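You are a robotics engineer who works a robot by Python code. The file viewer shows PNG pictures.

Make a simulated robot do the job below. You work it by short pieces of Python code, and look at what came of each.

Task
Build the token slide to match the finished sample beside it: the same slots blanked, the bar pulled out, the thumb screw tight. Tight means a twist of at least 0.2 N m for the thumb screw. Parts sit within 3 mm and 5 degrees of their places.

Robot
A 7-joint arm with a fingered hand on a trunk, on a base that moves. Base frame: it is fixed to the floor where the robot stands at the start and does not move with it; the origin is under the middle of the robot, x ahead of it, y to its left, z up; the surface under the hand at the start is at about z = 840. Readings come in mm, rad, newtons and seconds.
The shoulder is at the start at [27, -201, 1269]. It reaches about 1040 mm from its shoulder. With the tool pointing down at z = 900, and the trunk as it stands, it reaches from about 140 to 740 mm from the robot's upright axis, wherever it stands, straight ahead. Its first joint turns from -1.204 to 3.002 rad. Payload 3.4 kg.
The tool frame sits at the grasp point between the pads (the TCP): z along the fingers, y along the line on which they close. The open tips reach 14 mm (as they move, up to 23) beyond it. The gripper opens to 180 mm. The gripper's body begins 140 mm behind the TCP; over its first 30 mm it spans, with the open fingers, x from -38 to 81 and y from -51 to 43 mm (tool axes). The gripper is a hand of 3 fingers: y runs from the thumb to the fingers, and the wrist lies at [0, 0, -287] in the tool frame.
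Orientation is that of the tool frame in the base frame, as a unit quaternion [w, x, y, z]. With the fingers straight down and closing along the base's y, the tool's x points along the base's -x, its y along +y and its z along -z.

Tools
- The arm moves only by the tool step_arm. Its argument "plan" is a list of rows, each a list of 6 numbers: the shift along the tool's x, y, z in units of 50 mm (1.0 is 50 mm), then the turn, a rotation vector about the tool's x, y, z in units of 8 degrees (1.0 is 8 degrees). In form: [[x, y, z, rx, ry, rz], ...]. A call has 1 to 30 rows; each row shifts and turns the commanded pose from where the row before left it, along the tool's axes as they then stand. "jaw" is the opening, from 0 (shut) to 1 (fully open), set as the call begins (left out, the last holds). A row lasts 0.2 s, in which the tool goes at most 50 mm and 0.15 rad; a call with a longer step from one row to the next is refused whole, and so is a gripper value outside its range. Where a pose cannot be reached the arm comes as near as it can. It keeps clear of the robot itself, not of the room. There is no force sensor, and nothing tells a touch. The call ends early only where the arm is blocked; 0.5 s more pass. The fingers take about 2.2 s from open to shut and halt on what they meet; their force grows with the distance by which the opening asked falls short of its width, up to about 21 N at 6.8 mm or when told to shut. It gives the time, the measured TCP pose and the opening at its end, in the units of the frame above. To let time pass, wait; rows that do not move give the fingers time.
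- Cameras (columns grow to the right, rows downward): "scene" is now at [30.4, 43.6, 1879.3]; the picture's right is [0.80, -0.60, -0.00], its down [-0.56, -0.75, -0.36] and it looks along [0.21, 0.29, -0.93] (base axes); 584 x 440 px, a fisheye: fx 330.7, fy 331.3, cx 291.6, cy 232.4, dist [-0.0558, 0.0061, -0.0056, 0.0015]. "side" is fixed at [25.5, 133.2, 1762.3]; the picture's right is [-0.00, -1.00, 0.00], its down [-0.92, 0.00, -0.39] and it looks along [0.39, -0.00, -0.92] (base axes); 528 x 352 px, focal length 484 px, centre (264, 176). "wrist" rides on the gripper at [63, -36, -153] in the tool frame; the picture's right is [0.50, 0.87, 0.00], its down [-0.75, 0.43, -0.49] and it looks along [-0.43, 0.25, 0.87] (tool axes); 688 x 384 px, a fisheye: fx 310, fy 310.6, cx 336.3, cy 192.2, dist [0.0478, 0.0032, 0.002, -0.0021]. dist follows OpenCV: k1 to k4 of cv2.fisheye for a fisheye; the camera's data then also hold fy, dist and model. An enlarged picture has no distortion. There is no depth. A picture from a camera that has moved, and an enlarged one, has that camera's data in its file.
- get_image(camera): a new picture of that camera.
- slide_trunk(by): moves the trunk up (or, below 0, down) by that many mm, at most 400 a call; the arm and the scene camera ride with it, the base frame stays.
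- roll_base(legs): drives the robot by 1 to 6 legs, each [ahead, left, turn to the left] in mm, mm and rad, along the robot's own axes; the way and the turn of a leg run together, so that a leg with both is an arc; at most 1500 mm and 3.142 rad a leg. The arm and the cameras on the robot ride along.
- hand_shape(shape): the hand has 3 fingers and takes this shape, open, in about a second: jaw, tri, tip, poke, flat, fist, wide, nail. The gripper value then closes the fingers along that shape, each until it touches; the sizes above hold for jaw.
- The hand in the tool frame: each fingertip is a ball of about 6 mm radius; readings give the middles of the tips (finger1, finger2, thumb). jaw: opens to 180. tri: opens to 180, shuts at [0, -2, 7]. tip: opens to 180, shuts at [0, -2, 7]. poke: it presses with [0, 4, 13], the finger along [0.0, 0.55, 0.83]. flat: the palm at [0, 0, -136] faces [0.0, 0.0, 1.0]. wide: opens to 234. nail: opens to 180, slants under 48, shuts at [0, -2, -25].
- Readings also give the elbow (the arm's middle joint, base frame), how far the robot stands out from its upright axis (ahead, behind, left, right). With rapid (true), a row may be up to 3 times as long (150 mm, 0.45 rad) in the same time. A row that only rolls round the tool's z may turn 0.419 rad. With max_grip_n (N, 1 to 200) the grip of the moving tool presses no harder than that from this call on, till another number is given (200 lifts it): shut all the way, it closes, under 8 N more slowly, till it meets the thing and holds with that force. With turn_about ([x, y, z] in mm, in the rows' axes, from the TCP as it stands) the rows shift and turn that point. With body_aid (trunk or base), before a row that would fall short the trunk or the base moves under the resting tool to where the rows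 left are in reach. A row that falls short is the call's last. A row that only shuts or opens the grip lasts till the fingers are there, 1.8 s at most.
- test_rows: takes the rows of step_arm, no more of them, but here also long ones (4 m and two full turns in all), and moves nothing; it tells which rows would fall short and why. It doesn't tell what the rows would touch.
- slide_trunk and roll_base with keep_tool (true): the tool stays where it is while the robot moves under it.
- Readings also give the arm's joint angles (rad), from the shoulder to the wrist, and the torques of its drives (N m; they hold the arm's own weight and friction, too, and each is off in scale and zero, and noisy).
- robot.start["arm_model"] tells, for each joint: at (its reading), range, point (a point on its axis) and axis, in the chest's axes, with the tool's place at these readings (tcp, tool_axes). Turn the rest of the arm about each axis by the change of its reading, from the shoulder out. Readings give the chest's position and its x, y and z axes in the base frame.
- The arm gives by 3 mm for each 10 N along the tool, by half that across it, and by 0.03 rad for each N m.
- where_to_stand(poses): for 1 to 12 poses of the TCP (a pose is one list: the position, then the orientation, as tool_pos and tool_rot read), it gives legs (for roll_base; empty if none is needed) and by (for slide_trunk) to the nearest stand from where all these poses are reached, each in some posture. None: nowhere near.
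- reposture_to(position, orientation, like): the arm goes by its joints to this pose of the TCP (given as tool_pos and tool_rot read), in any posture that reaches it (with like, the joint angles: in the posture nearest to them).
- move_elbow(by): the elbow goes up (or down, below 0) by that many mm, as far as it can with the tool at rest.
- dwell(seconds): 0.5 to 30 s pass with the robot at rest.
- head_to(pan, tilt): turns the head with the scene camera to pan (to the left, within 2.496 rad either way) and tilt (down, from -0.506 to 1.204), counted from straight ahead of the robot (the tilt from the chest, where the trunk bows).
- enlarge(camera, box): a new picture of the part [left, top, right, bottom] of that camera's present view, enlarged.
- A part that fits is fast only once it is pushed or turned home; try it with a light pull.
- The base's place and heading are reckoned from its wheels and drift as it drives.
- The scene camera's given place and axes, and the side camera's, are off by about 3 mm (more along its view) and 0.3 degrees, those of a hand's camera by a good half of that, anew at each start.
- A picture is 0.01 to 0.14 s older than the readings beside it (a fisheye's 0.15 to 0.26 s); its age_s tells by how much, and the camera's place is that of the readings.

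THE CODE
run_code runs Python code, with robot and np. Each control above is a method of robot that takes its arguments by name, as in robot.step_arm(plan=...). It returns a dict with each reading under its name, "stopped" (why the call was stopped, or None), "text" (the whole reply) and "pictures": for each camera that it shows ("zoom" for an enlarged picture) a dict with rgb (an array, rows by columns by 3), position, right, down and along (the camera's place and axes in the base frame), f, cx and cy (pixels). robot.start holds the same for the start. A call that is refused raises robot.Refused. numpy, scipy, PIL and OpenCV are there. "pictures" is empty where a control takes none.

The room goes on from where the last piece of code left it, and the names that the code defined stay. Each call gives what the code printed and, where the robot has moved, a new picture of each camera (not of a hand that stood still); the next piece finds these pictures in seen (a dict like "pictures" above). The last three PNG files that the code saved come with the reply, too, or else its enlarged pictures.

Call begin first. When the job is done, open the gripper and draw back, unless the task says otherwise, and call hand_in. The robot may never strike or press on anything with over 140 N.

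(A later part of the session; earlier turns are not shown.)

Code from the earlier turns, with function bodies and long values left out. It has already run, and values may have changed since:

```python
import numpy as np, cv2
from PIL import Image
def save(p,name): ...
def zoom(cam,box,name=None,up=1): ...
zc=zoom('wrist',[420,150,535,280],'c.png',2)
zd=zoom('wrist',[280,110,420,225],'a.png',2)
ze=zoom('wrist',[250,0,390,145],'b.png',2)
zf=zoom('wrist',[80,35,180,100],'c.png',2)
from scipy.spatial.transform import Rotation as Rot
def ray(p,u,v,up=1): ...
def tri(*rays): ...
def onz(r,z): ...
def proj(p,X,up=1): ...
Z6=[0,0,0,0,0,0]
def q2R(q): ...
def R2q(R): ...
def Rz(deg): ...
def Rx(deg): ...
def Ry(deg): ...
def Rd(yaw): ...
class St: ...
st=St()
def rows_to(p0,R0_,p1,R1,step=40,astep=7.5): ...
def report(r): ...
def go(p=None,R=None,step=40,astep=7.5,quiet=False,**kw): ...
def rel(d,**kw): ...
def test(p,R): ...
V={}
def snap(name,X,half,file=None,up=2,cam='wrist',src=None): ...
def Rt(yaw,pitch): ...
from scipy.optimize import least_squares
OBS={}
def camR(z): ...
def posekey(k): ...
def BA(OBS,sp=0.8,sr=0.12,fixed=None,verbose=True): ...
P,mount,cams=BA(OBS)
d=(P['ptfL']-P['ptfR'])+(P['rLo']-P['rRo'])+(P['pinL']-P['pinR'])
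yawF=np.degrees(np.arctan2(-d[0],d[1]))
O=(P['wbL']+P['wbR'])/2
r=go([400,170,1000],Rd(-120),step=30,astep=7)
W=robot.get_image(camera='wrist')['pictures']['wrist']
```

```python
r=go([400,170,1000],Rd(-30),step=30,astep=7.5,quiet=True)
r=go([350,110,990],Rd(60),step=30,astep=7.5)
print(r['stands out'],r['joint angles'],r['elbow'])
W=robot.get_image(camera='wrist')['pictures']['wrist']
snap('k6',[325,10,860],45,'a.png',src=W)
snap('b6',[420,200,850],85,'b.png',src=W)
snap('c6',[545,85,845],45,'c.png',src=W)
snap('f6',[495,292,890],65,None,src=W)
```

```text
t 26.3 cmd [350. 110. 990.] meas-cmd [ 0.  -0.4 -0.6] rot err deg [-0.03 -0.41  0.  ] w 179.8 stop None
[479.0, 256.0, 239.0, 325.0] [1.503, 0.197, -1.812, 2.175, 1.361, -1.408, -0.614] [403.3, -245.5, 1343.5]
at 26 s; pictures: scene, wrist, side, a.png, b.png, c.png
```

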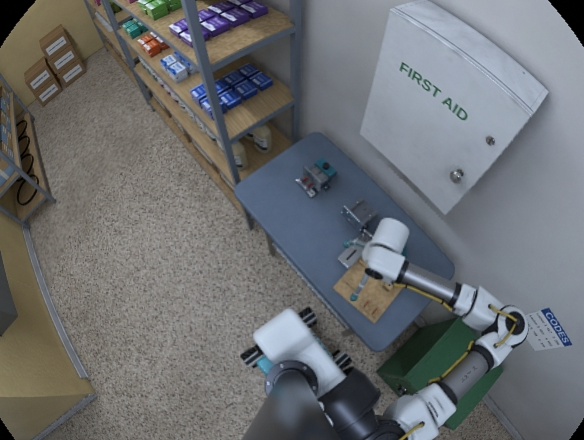

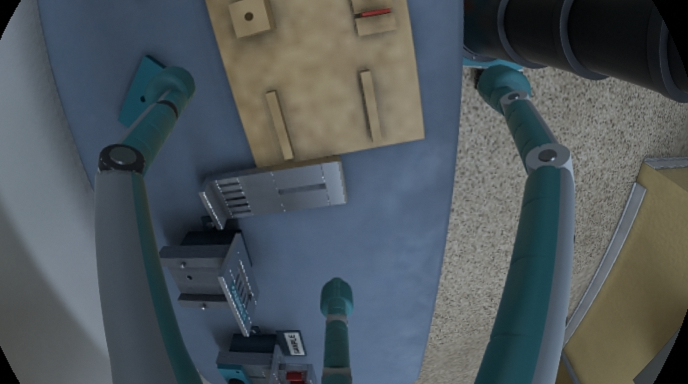

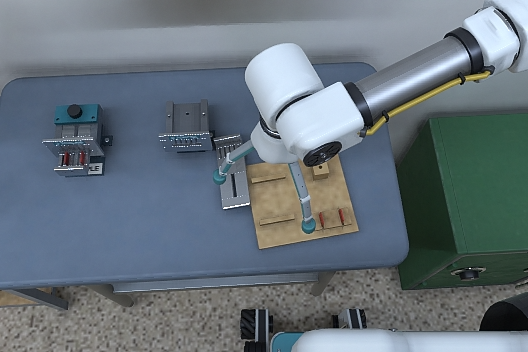

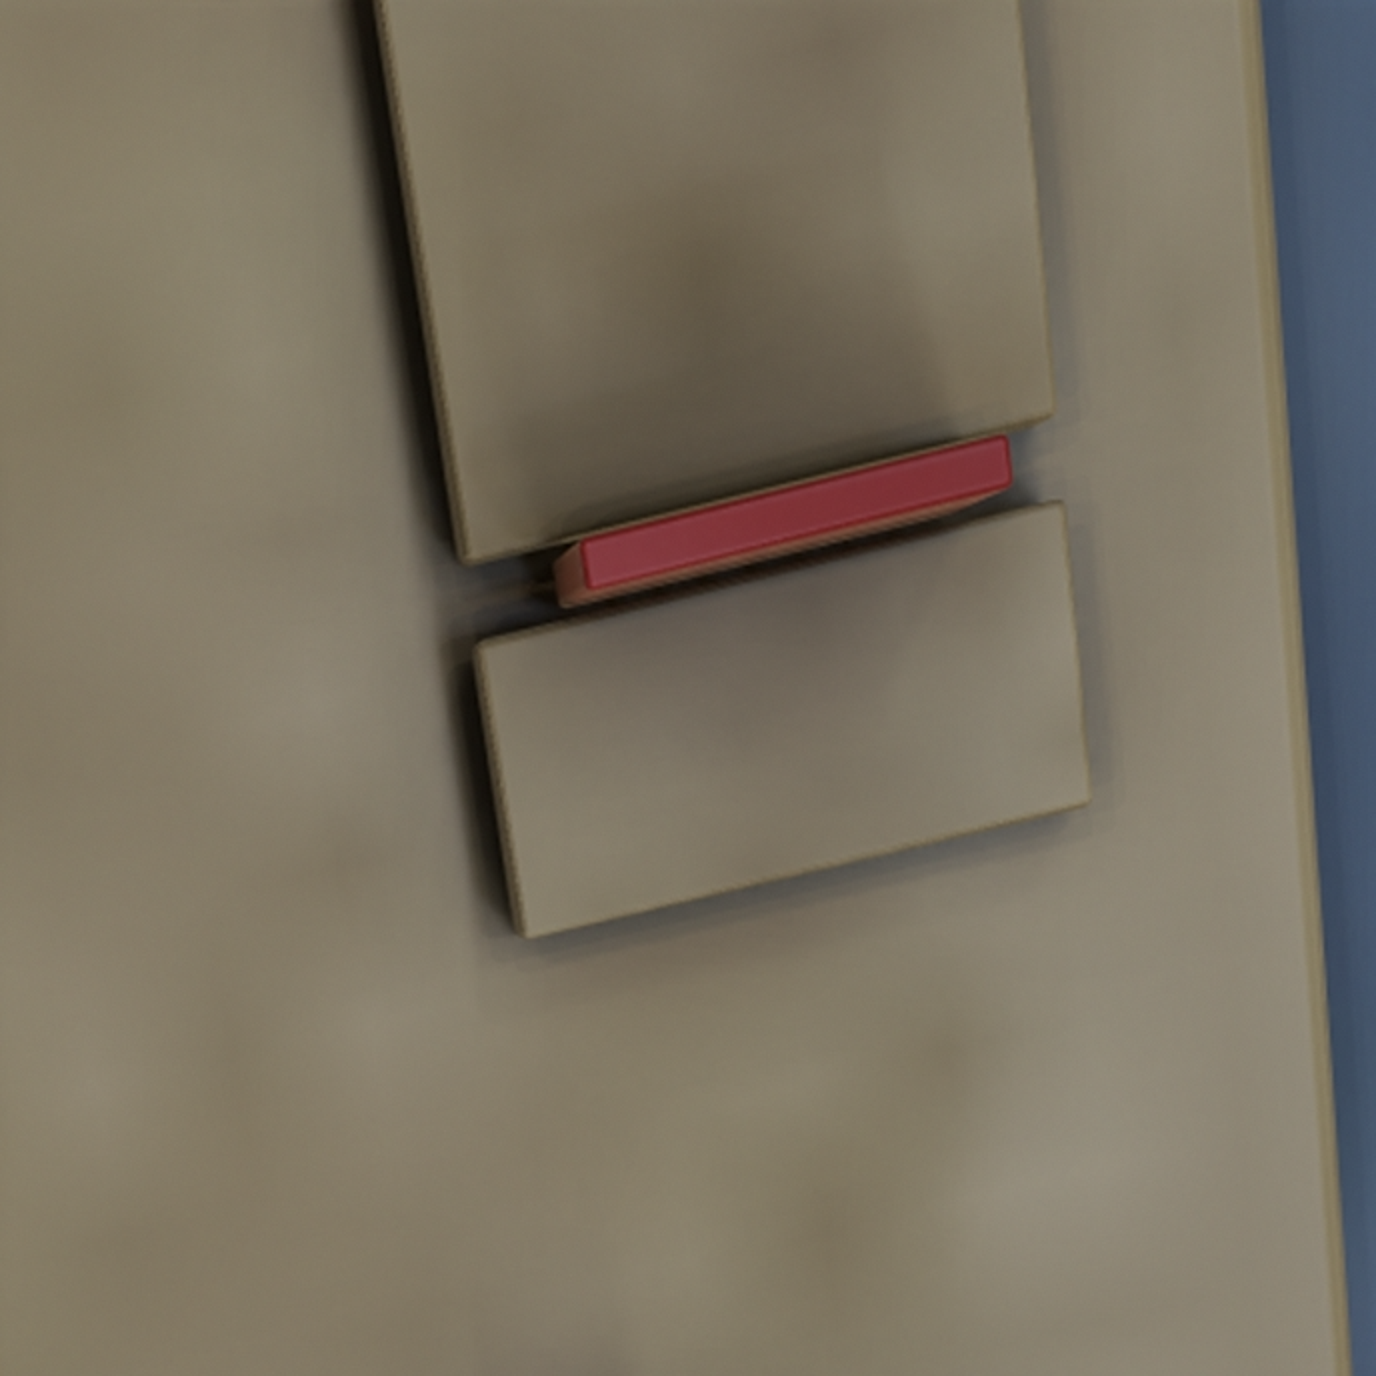

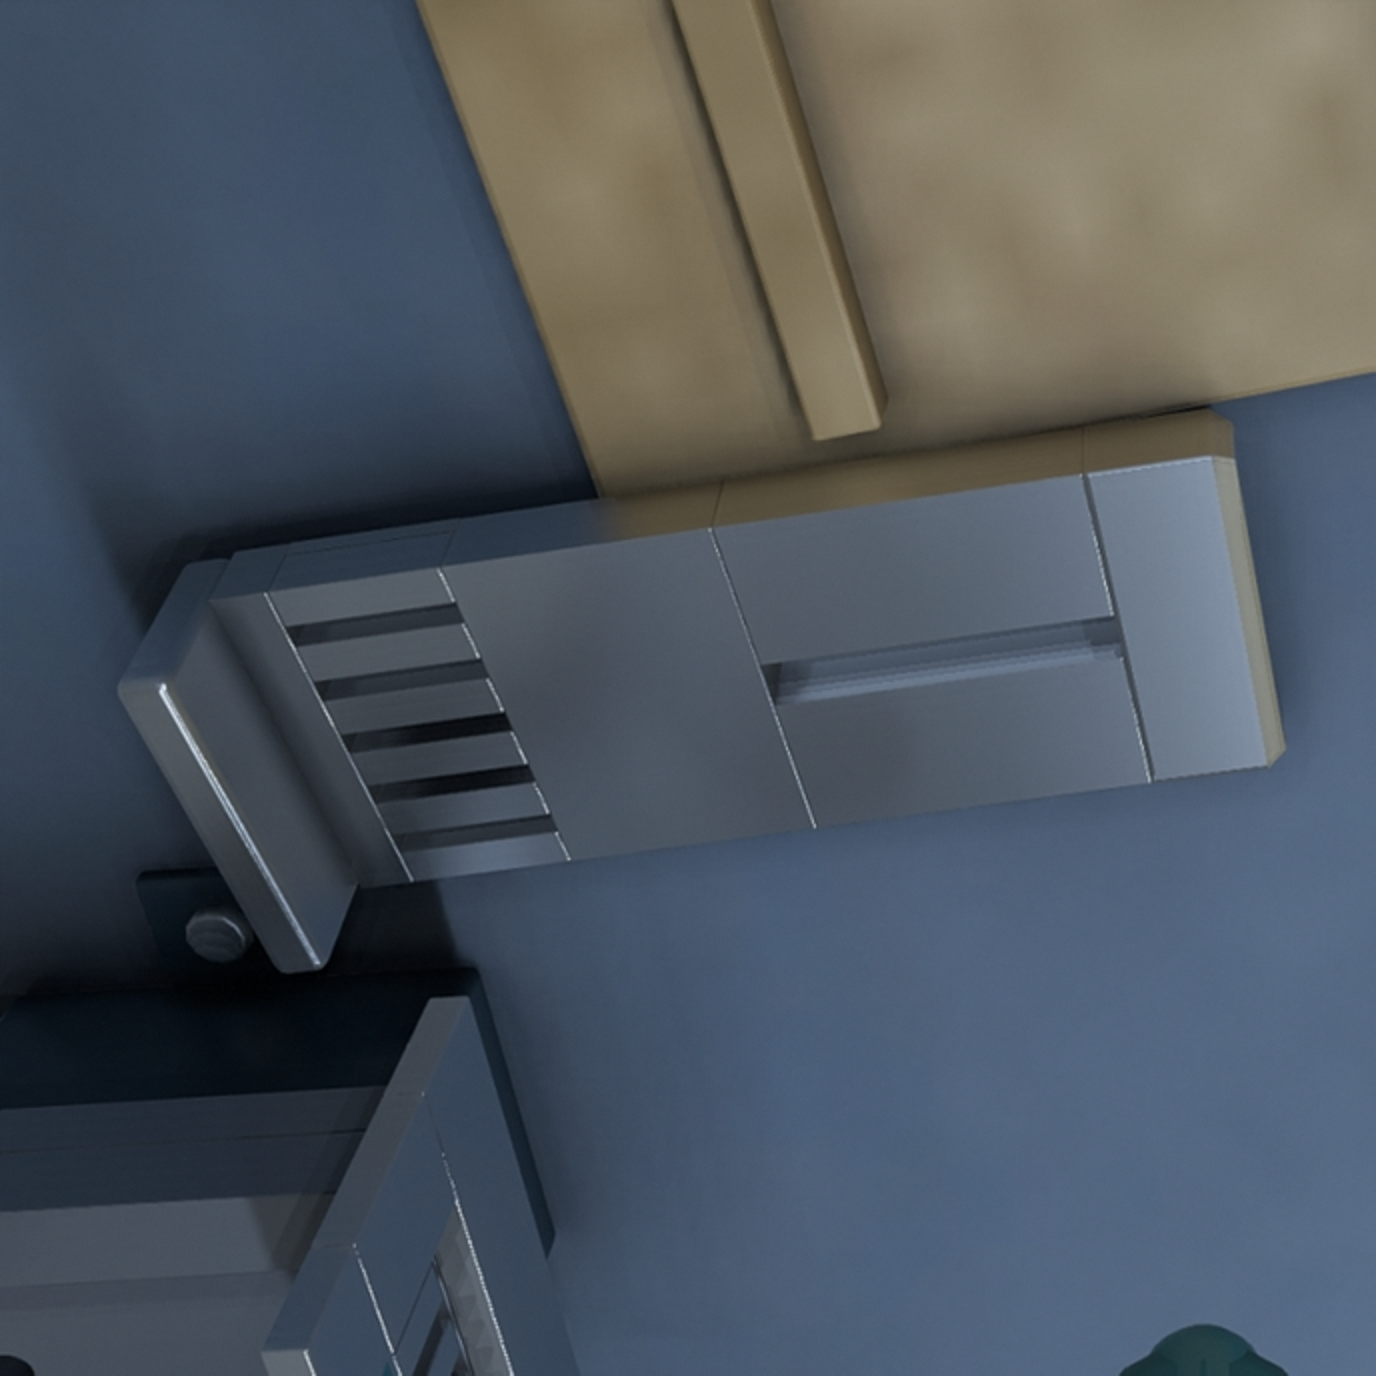

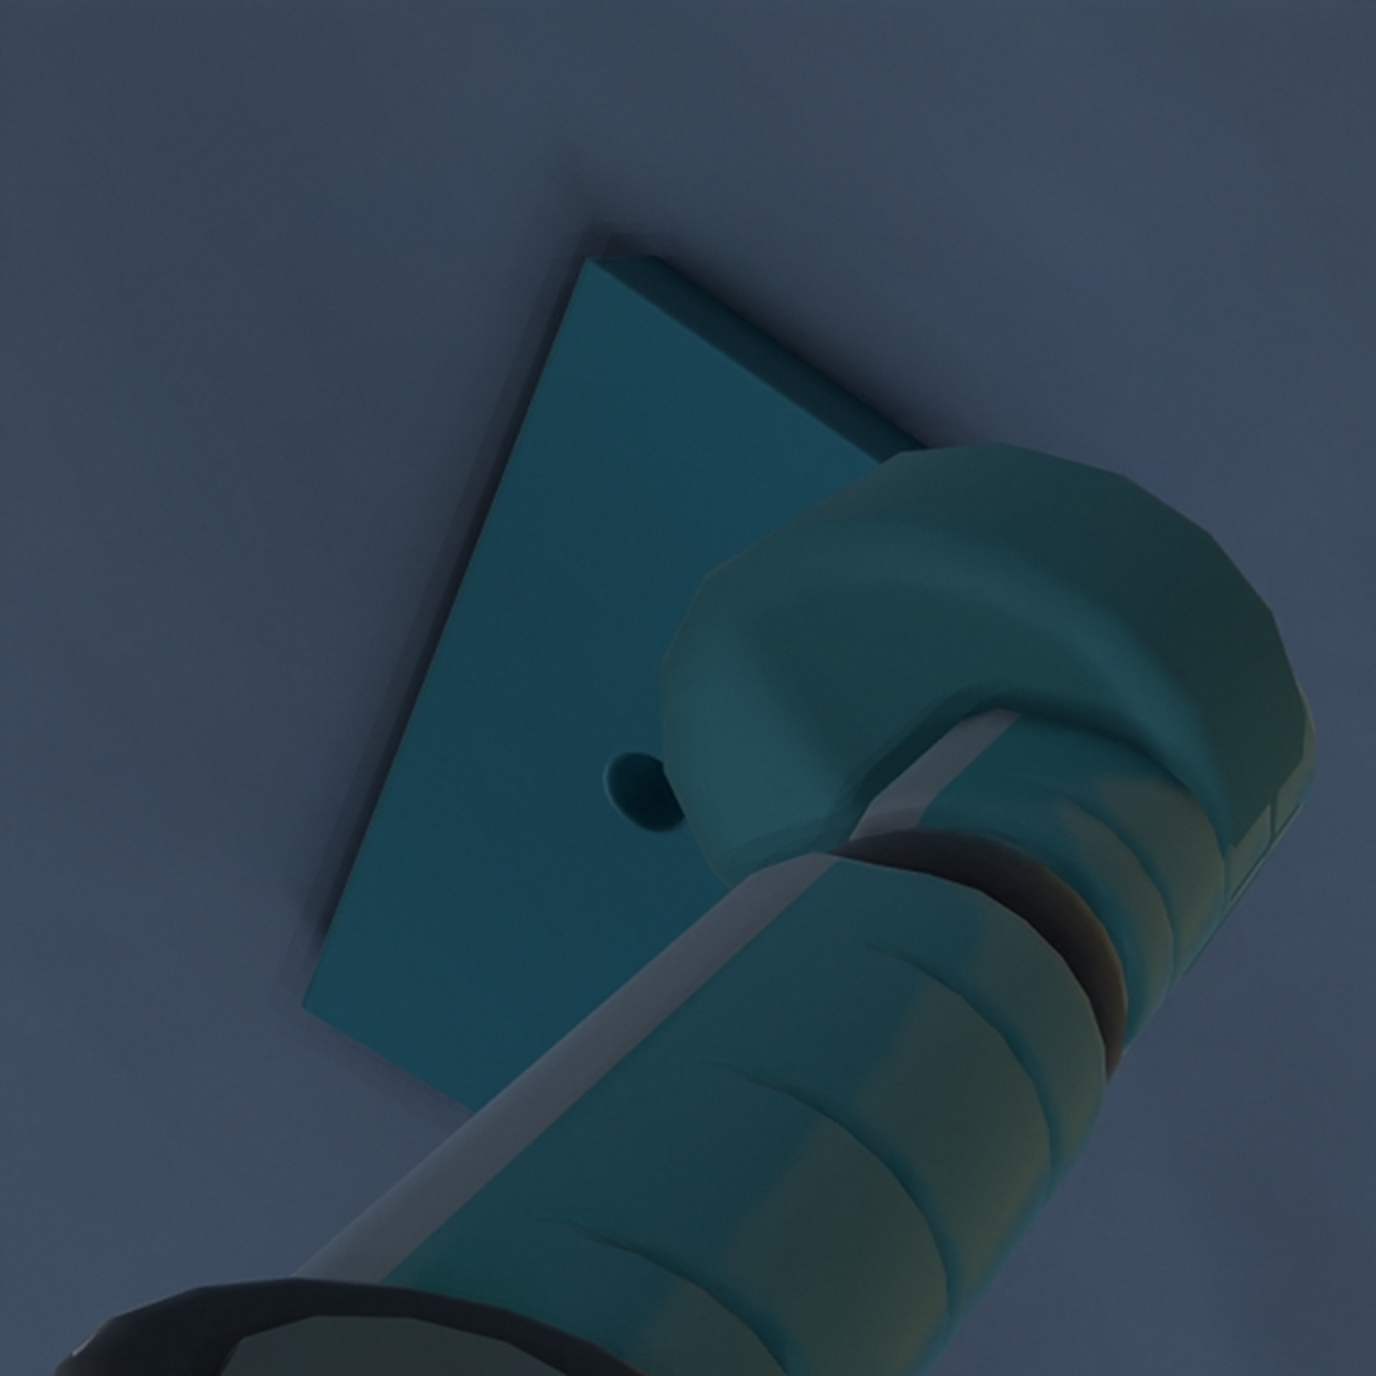

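```python
OBS['f0'].pop('fbR')
OBS['f3'].update(shR=(234,559),slR=(217,324))
OBS['b0']=dict(s0R=(671,142),s0L=(1038,320),s1R=(628,281),s1L=(988,448),s2R=(511,660),s2L=(855,798),s3R=(432,912),s3L=(765,1034),s4R=(385,1065),s4L=(711,1173),g1R=(788,358),g1L=(836,380),g2R=(666,721),g2L=(712,739),htR=(372,1157))
OBS['b4']=dict(s0R=(443,256),s0L=(815,190),s1R=(423,402),s1L=(780,337),s2R=(378,765),s2L=(692,705),s3R=(350,984),s4R=(334,1106),s4L=(608,1050),g1R=(577,376),g1L=(627,366),g2R=(516,737),g2L=(558,728),s2Rb=(347,748),s1Rb=(384,397),htR=(379,1190),htL=(645,1136))
OBS['b5']=dict(s0L=(118,598),s0R=(191,1001),s1L=(242,578),s1R=(307,988),s2L=(612,523),s2R=(655,942),s3L=(897,482),s3R=(921,907),s4L=(1083,454),s4R=(1097,885),g1L=(274,762),g1R=(283,817),g2L=(631,713),g2R=(637,768),s5R=(1152,878),ptfR=(1186,433),ptbR=(1247,432),wbR=(1078,218),lbR=(1152,217),ltR=(1190,211),htR=(1199,875),brd=(779,928))
OBS['b6']=dict(s0R=(1213,457),s0L=(1267,767),s1R=(1084,475),s1L=(1152,782),s2R=(711,529),s2L=(815,828),s3R=(440,568),s3L=(570,860),s4R=(266,594),s4L=(412,881),g1R=(1113,617),g1L=(1123,657),g2R=(760,665),g2L=(775,706),s5R=(211,602),s2Rb=(723,481),s1Rb=(1084,425),htR=(162,686),htL=(318,965),ptfR=(307,1352),ptbR=(262,1352),shR=(356,1246),slR=(422,1094))
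OBS['c4']=dict(cA=(487,533),cB=(1197,1052),cC=(888,1310),cD=(183,843),hR=(487,643),hM=(702,952),hL=(1082,1069),cAb=(485,473),cBb=(1182,985),cDb=(186,780))
OBS['c5']=dict(cA=(358,957),cB=(1174,256),cD=(650,1202),hR=(478,954),hM=(895,760),hL=(1160,377),cAb=(327,901),cBb=(1120,212))
OBS['c6']=dict(cD=(587,259),cC=(302,1005),cDb=(657,256),hM=(645,792))
OBS['sc4']=dict(sctop=(631,888),sctip=(790,545)); OBS['sc0']=dict(sctop=(603,716),sctip=(810,709))
OBS['k5']=dict(k1a=(395,651),k1b=(714,600),k1c=(723,627),k1d=(404,676),w1a=(302,352),w1b=(757,282),w1c=(817,455))
OBS['k6']=dict(k1c=(583,541),k1d=(1008,435),k1a=(1011,485),k1b=(589,590),w1b=(525,937),w1a=(1089,802),w1c=(480,645))
P,mount,cams=BA(OBS)
d=(P['ptfL']-P['ptfR'])+(P['rLo']-P['rRo'])+(P['pinL']-P['pinR']); yawF=np.degrees(np.arctan2(-d[0],d[1])); print('yaw',yawF,'roll',np.degrees(d[2]/d[1]))
O=(P['wbL']+P['wbR'])/2; print(O)
for n in ['hole','pinL','pinR','ptfL','ptfR','wtL','wtR','rLo','rRo','fbL','fbR']: print(n,P[n],Rz(yawF).T@(P[n]-O))
def unit(v): return v/np.linalg.norm(v)
ex=unit(P['s1L']+P['s1R']-P['s4L']-P['s4R']); ey=sum(P[f's{i}R']-P[f's{i}L'] for i in range(5)); ey=unit(ey-ex*(ex@ey)); RB=np.c_[ex,ey,np.cross(ex,ey)]; OB=(P['s3L']+P['s3R'])/2
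print(RB,OB,Rot.from_matrix(RB).as_euler('ZYX',degrees=True))
for n in P:
    if n[0] in 'sg' and n[1].isdigit() or n[:2]=='ht': print(n,P[n],RB.T@(P[n]-OB))
for n in P:
    if n[0] in 'ck' or n in('hR','hM','hL','sctop','sctip','w1a','w1b','w1c'): print(n,P[n])
```

```text
mount [ 0.14 -0.78 -1.29 -0.1  -0.04  0.11]
f0 corr [-0.99 -0.42 -0.19 -0.16 -0.08 -0.05] rms 0.94 worst pinR 2.4
f1 corr [ 0.44  0.56 -0.09 -0.13  0.03  0.16] rms 0.74 worst wbL 2.3
f2 corr [-0.27  0.72  0.11  0.04  0.09 -0.04] rms 0.44 worst pinL 1.2
f3 corr [-0.03 -1.08  0.28  0.03 -0.06 -0.05] rms 0.58 worst wbR 2.3
b0 corr [-0.99 -0.42 -0.19 -0.16 -0.08 -0.05] rms 0.67 worst s0R 1.5
b4 corr [-0.31  0.39 -0.45  0.08  0.02 -0.  ] rms 0.65 worst htR 1.8
b5 corr [ 0.16 -0.4  -0.28 -0.03 -0.1   0.54] rms 0.71 worst ptbR 2.1
b6 corr [ 1.01  0.13  0.64  0.12  0.13 -0.99] rms 0.57 worst s4L 1.4
c4 corr [-0.31  0.39 -0.45  0.08  0.02 -0.  ] rms 0.46 worst cBb 1.4
c5 corr [ 0.16 -0.4  -0.28 -0.03 -0.1   0.54] rms 0.52 worst hM 1.1
c6 corr [ 1.01  0.13  0.64  0.12  0.13 -0.99] rms 0.59 worst hM 1.5
sc4 corr [-0.31  0.39 -0.45  0.08  0.02 -0.  ] rms 0.74 worst sctip 1.1
sc0 corr [-0.99 -0.42 -0.19 -0.16 -0.08 -0.05] rms 2.08 worst sctip 3.6
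k5 corr [ 0.16 -0.4  -0.28 -0.03 -0.1   0.54] rms 0.32 worst k1c 0.7
k6 corr [ 1.01  0.13  0.64  0.12  0.13 -0.99] rms 0.26 worst w1b 0.6
yaw 3.502674619775319 roll 0.09887629750625966
[459.08 285.35 896.18]
hole [534.27 289.6  895.65] [75.31 -0.34 -0.53]
pinL [519.9  323.82 915.2 ] [63.05 34.69 19.02]
pinR [523.98 253.81 915.18] [ 62.85 -35.44  19.  ]
ptfL [456.15 332.75 943.57] [-0.04 47.5  47.39]
ptfR [461.97 237.65 943.48] [ -0.03 -47.78  47.3 ]
wtL [456.97 313.3  909.13] [-0.41 28.04 12.95]
wtR [460.53 256.88 908.73] [ -0.3  -28.5   12.55]
rLo [555.97 332.91 908.59] [99.61 41.55 12.41]
rRo [561.29 249.22 908.27] [ 99.81 -42.3   12.09]
fbL [556.88 319.46 896.17] [99.7  28.07 -0.01]
fbR [560.79 262.57 895.48] [100.13 -28.95  -0.7 ]
[[-0.99  0.13 -0.02]
 [-0.14 -0.98  0.15]
 [-0.    0.15  0.99]] [454.77 201.55 855.76] [-172.18    0.22    8.83]
g1L [364.91 192.97 854.88] [90.2  -3.76  0.04]
g1R [366.   185.65 855.98] [90.11  3.72 -0.01]
g2L [415.65 199.99 855.29] [38.97 -3.78  0.26]
g2R [416.78 192.76 856.17] [38.83  3.59  0.01]
htL [484.79 234.4  869.92] [-34.26 -25.97  18.23]
htR [492.3  182.76 877.23] [-34.71  26.72  17.45]
s0L [344.3  214.   851.39] [107.77 -27.64   0.28]
s0R [351.49 159.78 859.62] [107.99  27.67   0.02]
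s1L [361.53 216.48 851.2 ] [ 90.36 -27.79   0.05]
s1R [368.81 161.99 859.78] [90.53 27.85  0.09]
s1Rb [369.63 161.4  844.38] [ 89.86  26.17 -15.24]
s2L [412.71 223.57 851.58] [ 38.69 -27.83   0.24]
s2R [420.15 169.07 860.01] [38.7  27.82  0.13]
s2Rb [421.44 168.83 844.89] [ 37.51  25.91 -14.88]
s3L [451.04 228.83 851.41] [  0.01 -27.87  -0.07]
s3R [458.5  174.28 860.1 ] [-0.01 27.87  0.07]
s4L [475.74 232.2  851.55] [-24.93 -27.85  -0.02]
s4R [483.43 177.68 860.3 ] [-25.16  27.9    0.17]
s5R [491.11 178.69 860.6 ] [-32.91  27.99   0.43]
cA [514.17  63.81 849.74]
cAb [514.11  63.88 840.24]
cB [568.19 128.   849.17]
cBb [568.09 128.1  839.54]
cC [597.32 102.46 850.88]
cD [544.59  38.35 849.74]
cDb [542.35  38.4  843.5 ]
hL [569.65 117.86 849.54]
hM [556.35  83.22 849.8 ]
hR [524.66  63.99 849.54]
k1a [305.14  17.51 869.1 ]
k1b [328.45  21.96 868.73]
k1c [328.87  19.63 868.86]
k1d [305.47  15.18 869.04]
sctip [528.58 -56.79 838.38]
sctop [526.22 -55.65 881.62]
w1a [296.68  32.86 853.63]
w1b [330.71  39.37 853.87]
w1c [333.71  24.   854.01]
at 26 s; pictures: none, as the robot has not moved
```

```python
for k in ('b4','b6'):
    OBS[k].pop('s1Rb'); OBS[k].pop('s2Rb')
OBS['c4'].pop('cDb'); 
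P,mount,cams=BA(OBS,sp=0.6,sr=np.array([0.2,0.2,0.8]))
def summary():
    global yawF,O,RB,OB,RF
    d=(P['ptfL']-P['ptfR'])+(P['rLo']-P['rRo'])+(P['pinL']-P['pinR']); yawF=np.degrees(np.arctan2(-d[0],d[1])); print('yaw',yawF,'roll',np.degrees(d[2]/d[1]))
    O=(P['wbL']+P['wbR'])/2; print(O); RF=Rz(yawF)
    for n in ['hole','pinL','pinR','ptfL','ptfR','wbL','wtL','wtR','rLo','rRo','fbL','fbR']: print(n,P[n],Rz(yawF).T@(P[n]-O))
    ex=unit(P['s1L']+P['s1R']-P['s4L']-P['s4R']); ey=sum(P[f's{i}R']-P[f's{i}L'] for i in range(5)); ey=unit(ey-ex*(ex@ey)); RB=np.c_[ex,ey,np.cross(ex,ey)]; OB=(P['s3L']+P['s3R'])/2
    print(RB,OB,Rot.from_matrix(RB).as_euler('ZYX',degrees=True))
    for n in P:
        if n[0] in 'sg' and n[1].isdigit() or n[:2]=='ht': print(n,P[n],RB.T@(P[n]-OB))
    for n in P:
        if n[0] in 'ck' or n in('hR','hM','hL','sctop','sctip','w1a','w1b','w1c'): print(n,P[n])
summary()
```

```text
mount [ 0.13 -0.76 -1.1  -0.05 -0.02  0.08]
f0 corr [-0.97 -0.23 -0.24 -0.2  -0.1  -0.12] rms 0.96 worst pinR 2.4
f1 corr [ 0.52  0.53 -0.1  -0.15  0.04  0.14] rms 0.73 worst wbL 2.1
f2 corr [-0.14  0.65  0.03  0.07  0.13 -0.06] rms 0.43 worst pinL 1.2
f3 corr [ 0.01 -0.95  0.24  0.02 -0.03 -0.11] rms 0.59 worst wbR 2.4
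b0 corr [-0.97 -0.23 -0.24 -0.2  -0.1  -0.12] rms 0.67 worst s4L 1.6
b4 corr [-0.31  0.22 -0.33  0.11  0.03 -0.04] rms 0.66 worst htR 1.7
b5 corr [ 0.01 -0.36 -0.19 -0.09 -0.1   0.48] rms 0.71 worst ptbR 2.0
b6 corr [ 0.86  0.04  0.65  0.2   0.12 -1.05] rms 0.57 worst s4L 1.5
c4 corr [-0.31  0.22 -0.33  0.11  0.03 -0.04] rms 0.48 worst cBb 1.5
c5 corr [ 0.01 -0.36 -0.19 -0.09 -0.1   0.48] rms 0.51 worst cBb 1.0
c6 corr [ 0.86  0.04  0.65  0.2   0.12 -1.05] rms 0.61 worst hM 1.3
sc4 corr [-0.31  0.22 -0.33  0.11  0.03 -0.04] rms 0.72 worst sctip 1.0
sc0 corr [-0.97 -0.23 -0.24 -0.2  -0.1  -0.12] rms 1.91 worst sctip 3.1
k5 corr [ 0.01 -0.36 -0.19 -0.09 -0.1   0.48] rms 0.34 worst k1c 0.8
k6 corr [ 0.86  0.04  0.65  0.2   0.12 -1.05] rms 0.27 worst k1c 0.7
yaw 3.5017621448794367 roll 0.09501592248526056
[459.02 285.33 895.95]
hole [534.29 289.59 895.23] [75.38 -0.34 -0.72]
pinL [519.89 323.8  914.84] [63.1  34.69 18.88]
pinR [523.97 253.8  914.83] [ 62.9  -35.43  18.87]
ptfL [456.09 332.7  943.39] [-0.04 47.47 47.44]
ptfR [461.9  237.66 943.3 ] [ -0.04 -47.75  47.35]
wbL [457.45 313.84 895.71] [ 0.17 28.56 -0.24]
wtL [456.88 313.27 908.95] [-0.43 28.02 12.99]
wtR [460.44 256.87 908.55] [ -0.32 -28.48  12.59]
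rLo [556.02 332.9  908.13] [99.72 41.56 12.17]
rRo [561.34 249.2  907.81] [ 99.92 -42.31  11.86]
fbL [556.94 319.45 895.68] [99.82 28.08 -0.28]
fbR [560.92 262.55 894.93] [100.31 -28.96  -1.02]
[[-0.99  0.13 -0.02]
 [-0.14 -0.98  0.15]
 [-0.    0.15  0.99]] [454.68 201.52 855.61] [-172.21    0.22    8.77]
g1L [364.81 192.99 854.73] [90.19 -3.77  0.04]
g1R [365.9  185.66 855.83] [90.11  3.72 -0.  ]
g2L [415.56 199.98 855.15] [38.97 -3.78  0.26]
g2R [416.68 192.75 856.02] [38.83  3.59  0.01]
htL [484.73 234.36 869.79] [-34.28 -25.99  18.22]
htR [492.22 182.72 877.06] [-34.73  26.69  17.45]
s0L [344.2  214.03 851.28] [107.77 -27.64   0.3 ]
s0R [351.38 159.79 859.44] [107.98  27.67   0.02]
s1L [361.44 216.49 851.09] [ 90.36 -27.79   0.06]
s1R [368.71 161.99 859.61] [90.52 27.85  0.1 ]
s2L [412.62 223.56 851.47] [ 38.7  -27.83   0.25]
s2R [420.05 169.06 859.84] [38.69 27.82  0.14]
s3L [450.94 228.8  851.29] [  0.01 -27.87  -0.08]
s3R [458.41 174.24 859.93] [-0.01 27.87  0.08]
s4L [475.65 232.16 851.45] [-24.92 -27.84  -0.02]
s4R [483.33 177.64 860.13] [-25.17  27.9    0.18]
s5R [491.02 178.66 860.42] [-32.92  27.98   0.43]
cA [514.04  63.74 849.59]
cAb [513.98  63.81 840.09]
cB [568.09 127.93 848.99]
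cBb [567.98 128.03 839.37]
cC [597.61 102.46 850.22]
cD [544.44  38.27 849.56]
hL [569.54 117.79 849.36]
hM [556.23  83.14 849.61]
hR [524.53  63.92 849.39]
k1a [304.97  17.54 869.  ]
k1b [328.27  21.97 868.62]
k1c [328.69  19.64 868.75]
k1d [305.3   15.21 868.94]
sctip [528.22 -56.73 838.52]
sctop [525.92 -55.61 881.7 ]
w1a [296.53  32.9  853.54]
w1b [330.54  39.38 853.76]
w1c [333.53  24.02 853.91]
at 26 s; pictures: none, as the robot has not moved
```

```python
pp=np.array([360,230,1100.]); vd=unit(pp-np.array([25.5,133.2,1762.3]))
zz_=unit(np.array([0,1,-0.25])); zz_=unit(zz_-vd*(zz_@vd))
yy=unit(np.cross(vd,zz_))
for s in (1,-1):
    Rp=np.c_[np.cross(s*yy,zz_),s*yy,zz_]
    print(Rp, np.degrees(np.linalg.norm(Rot.from_matrix(st.R.T@Rp).as_rotvec())), test(pp,Rp))
```

```text
[[-0.45  0.88 -0.16]
 [-0.13  0.12  0.98]
 [ 0.89  0.46  0.06]] 135.68344308574277 every row is in reach
fingertips at the last pose, as now bent (base frame): [[363.0, 232.0, 1196.0], [438.0, 253.0, 1049.0], [274.0, 226.0, 1056.0]]
[[ 0.45 -0.88 -0.16]
 [ 0.13 -0.12  0.98]
 [-0.89 -0.46  0.06]] 110.29051420664798 every row is in reach
fingertips at the last pose, as now bent (base frame): [[354.0, 241.0, 1005.0], [279.0, 220.0, 1152.0], [443.0, 249.0, 1145.0]]
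at 26 s; pictures: scene, wrist, side
```

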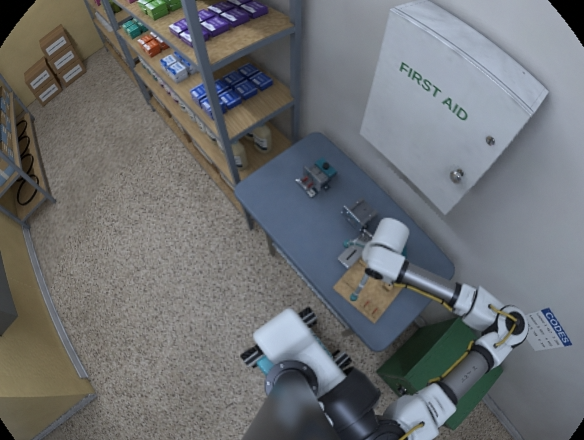

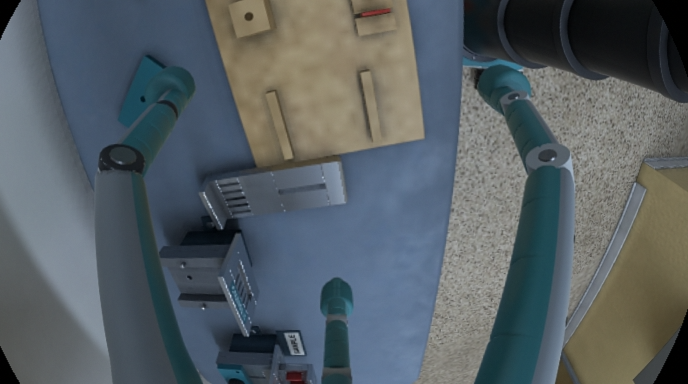

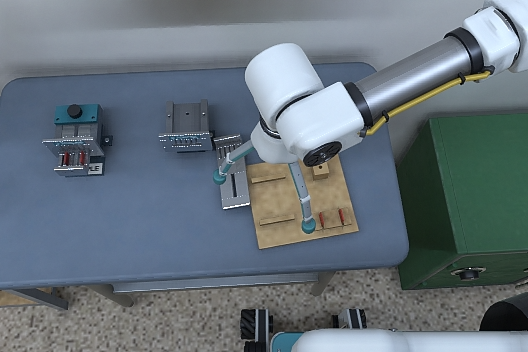

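```python
best=None
for s in (1,-1):
    for a in (0,120,-120):
        Rp=np.c_[np.cross(s*yy,zz_),s*yy,zz_]@Rz(a)
        ang=np.degrees(np.linalg.norm(Rot.from_matrix(st.R.T@Rp).as_rotvec()))
        if best is None or ang<best[0]: best=(ang,s,a,Rp)
print(best[:3]); Rp=best[3]
go([350,130,1060],jaw=0.37)
r=go(pp,Rp,step=30,astep=6); print(r['joint angles'],r['elbow'],r['fingertips'])
def prof(name,file,half=38):
    z=snap(name,st.p-st.R[:,2]*25,half,None,cam='side')
    im=cv2.resize(np.asarray(z['rgb']).astype('uint8'),None,fx=2,fy=2,interpolation=cv2.INTER_CUBIC)
    pm=np.array(st.last['tool_pos']);Rm=q2R(st.last['tool_rot'])
    for t in st.last['fingertips']:
        c=proj(z,pm+Rm@np.array(t),2); c2=proj(z,pm+Rm@(np.array(t)+[0,0,6]),2)
        cv2.circle(im,tuple(int(x) for x in c),int(np.linalg.norm(c2-c)),(255,255,0),1)
    a=proj(z,pm+Rm@[0,0,14],2);b=proj(z,pm+Rm@[0,0,-80],2)
    cv2.line(im,tuple(int(x) for x in a),tuple(int(x) for x in b),(255,0,0),1)
    Image.fromarray(im).save(file); print(name,st.last['gripper_width'],st.last['fingertips'])
prof('p1','a.png')
go(jaw=0.15); prof('p2','b.png')
go(jaw=0.02); prof('p3','c.png')
```

```text
(np.float64(93.76214920481571), 1, -120)
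t 27.2 cmd [ 350.  130. 1060.] meas-cmd [-1.1  0.4 -0.7] rot err deg [-0.18 -0.37 -0.1 ] w 131.8 stop None
t 31.0 cmd [ 360.  230. 1100.] meas-cmd [-0.1 -1.  -0.8] rot err deg [-0.17 -0.25  0.21] w 66.8 stop None
[0.621, 0.541, -1.093, 2.011, 2.155, -0.564, -2.283] [233.5, -375.4, 1098.3] [[33.9, 19.8, 7.4], [-34.1, 20.1, 6.7], [-0.3, -39.9, 7.8]]
p1 66.8 [[33.9, 19.8, 7.4], [-34.1, 20.1, 6.7], [-0.3, -39.9, 7.8]]
t 32.4 cmd [ 360.  230. 1100.] meas-cmd [-0.4 -1.  -0.4] rot err deg [-0.11 -0.02  0.07] w 27.6 stop None
p2 27.6 [[16.6, 9.8, 6.9], [-17.7, 10.4, 7.7], [-0.3, -20.5, 7.0]]
t 33.8 cmd [ 360.  230. 1100.] meas-cmd [-0.4 -0.9 -0.4] rot err deg [-0.11 -0.02  0.07] w 5.9 stop None
p3 5.9 [[3.9, 3.3, 5.4], [-4.1, 3.0, 5.1], [-0.2, -5.3, 5.2]]
at 34 s; pictures: scene, wrist, side, a.png, b.png, c.png
```

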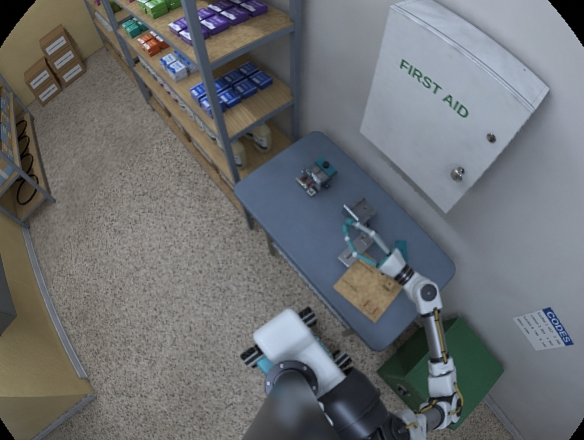

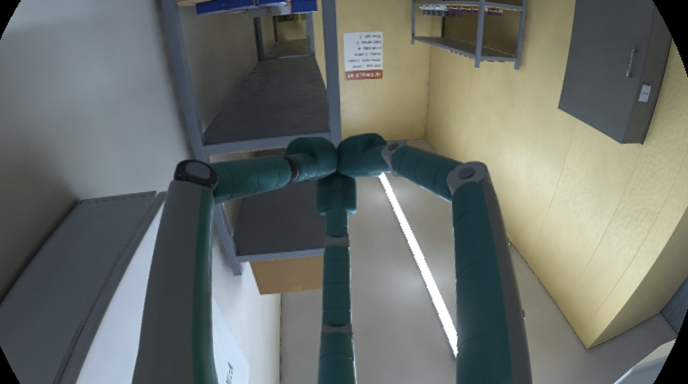

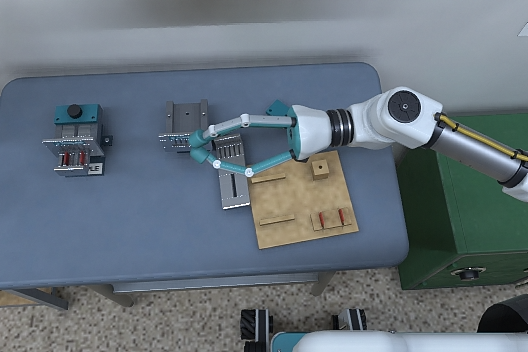

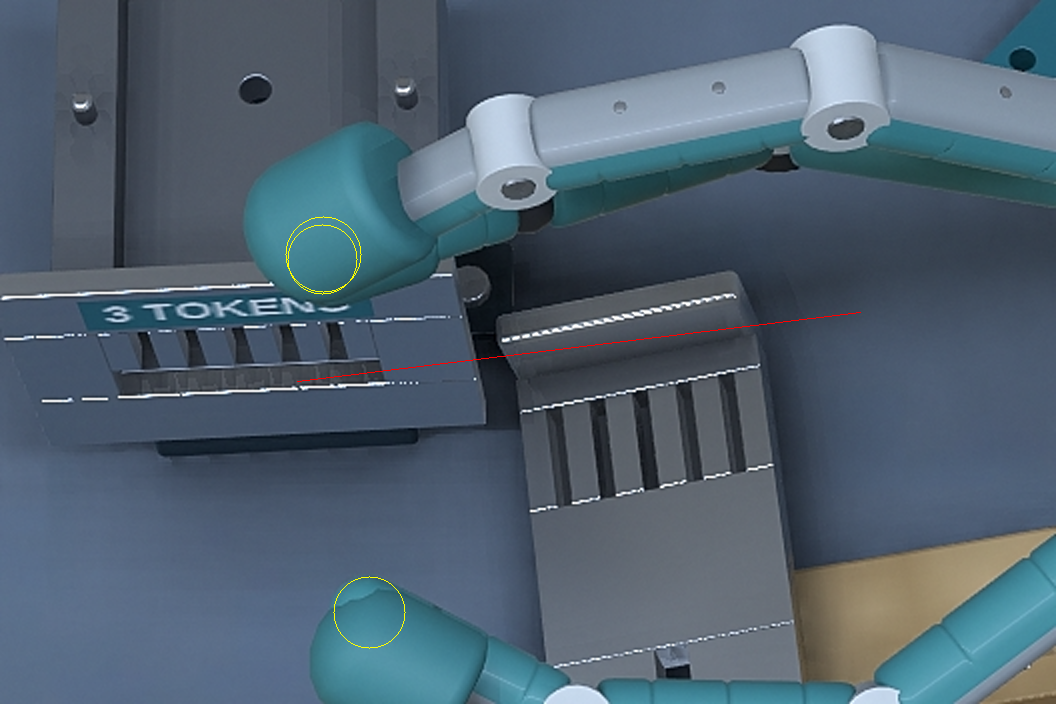

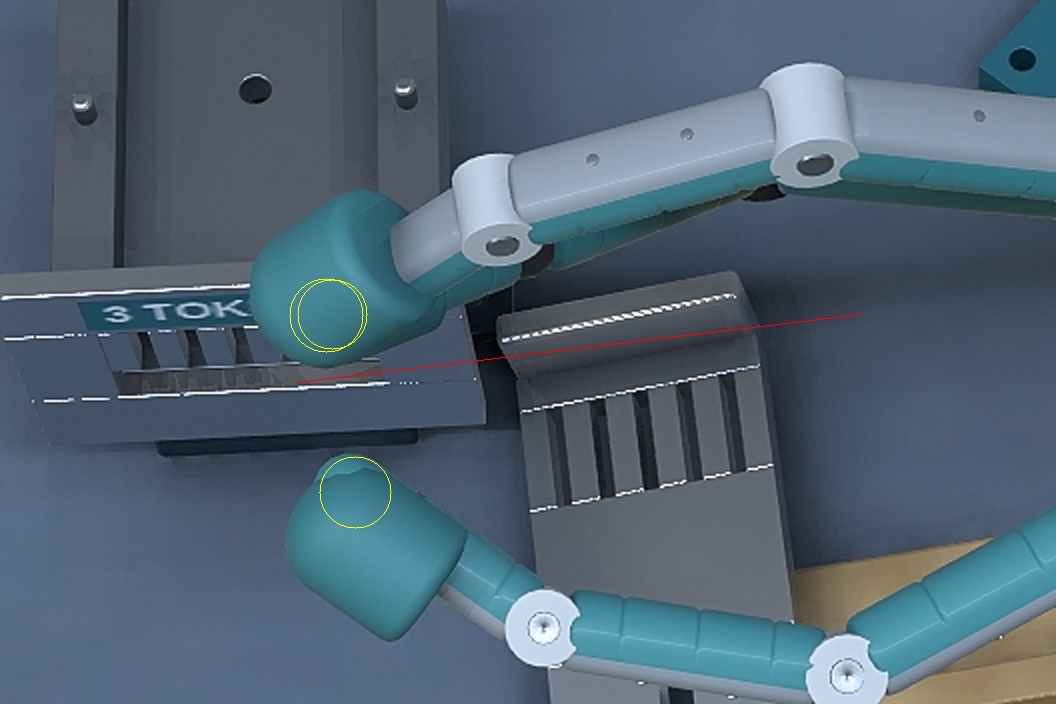

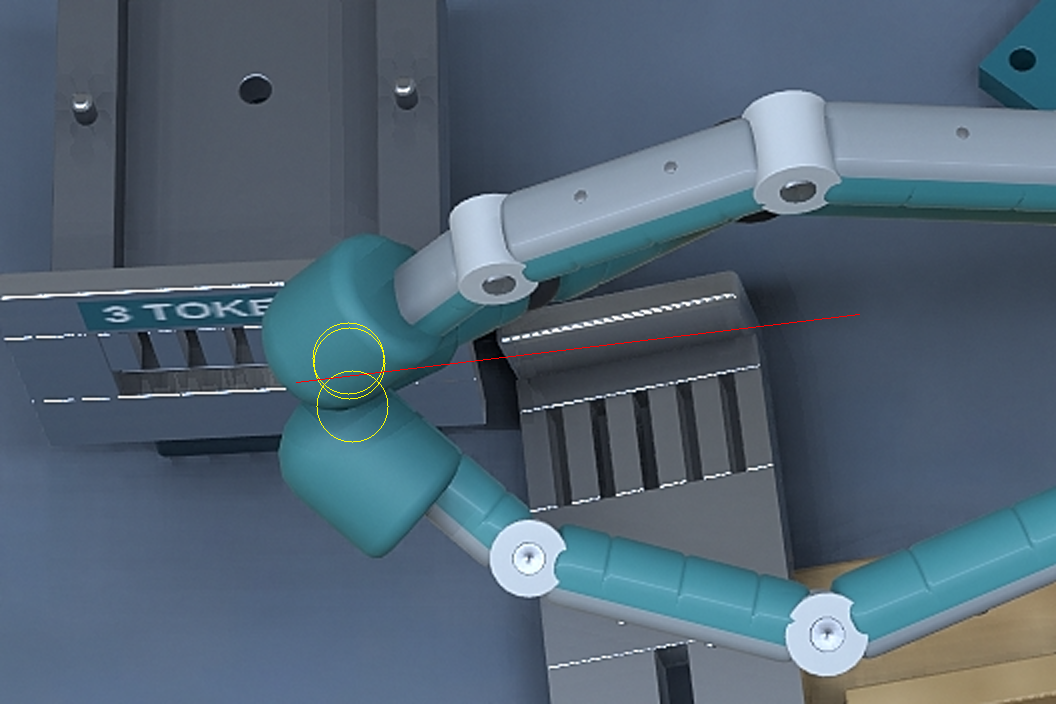

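```python
ims=[]
def prof2(name,half=55):
    prof(name,'tmp.png',half); im=np.array(Image.open('tmp.png')); im=cv2.resize(im,None,fx=0.66,fy=0.66,interpolation=cv2.INTER_AREA)
    cv2.putText(im,name,(10,30),0,1,(255,255,255),2); ims.append(im)
def settle(jaw=None,n=3,**kw):
    if jaw is not None: kw['jaw']=jaw
    r=robot.step_arm(plan=[Z6]*n,**kw); st.last=r
    if r['stopped']: print('STOPPED',r['text'])
    return r
settle(1.0,12); prof2('jaw1',80)
for sh,js in [('tri',[0.3]),('tip',[0.3]),('nail',[0.45,0.37,0.27,0.2,0.1,0.0])]:
    st.last=robot.hand_shape(shape=sh)
    for j in js:
        settle(j,10); prof2(f'{sh}{j}')
import os; os.remove('tmp.png')
Image.fromarray(np.vstack([np.hstack(ims[0:2]),np.hstack(ims[2:4])])).save('a.png')
Image.fromarray(np.vstack([np.hstack(ims[4:6]),np.hstack(ims[6:8])])).save('b.png')
Image.fromarray(ims[8]).save('c.png')
```

```text
jaw1 178.5 [[83.3, 47.3, 7.1], [-84.3, 48.4, 6.4], [-0.9, -95.9, 7.6]]
tri0.3 53.4 [[28.8, 17.5, 7.1], [-29.6, 17.3, 7.5], [-0.2, -34.4, 7.2]]
tip0.3 54.2 [[28.8, 16.5, 6.6], [-29.3, 17.0, 6.3], [0.5, -32.8, 7.4]]
nail0.45 80.2 [[40.0, 23.1, 7.6], [-41.2, 23.9, 7.3], [0.2, -47.2, 6.9]]
nail0.37 67.1 [[34.1, 20.2, 0.3], [-33.1, 20.4, 0.3], [0.5, -39.9, 0.2]]
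nail0.27 48.4 [[26.9, 14.7, -23.6], [-26.1, 14.9, -23.8], [-0.2, -30.7, -24.3]]
nail0.2 35.5 [[20.8, 11.9, -24.3], [-21.3, 12.2, -23.7], [0.6, -23.5, -25.0]]
nail0.1 18.1 [[12.7, 8.4, -25.2], [-14.4, 8.1, -25.1], [0.3, -14.9, -25.0]]
nail0.0 0.1 [[4.2, 3.7, -26.3], [-3.8, 2.6, -25.0], [-0.4, -2.6, -26.1]]
at 65 s; pictures: scene, wrist, side, a.png, b.png, c.png
```

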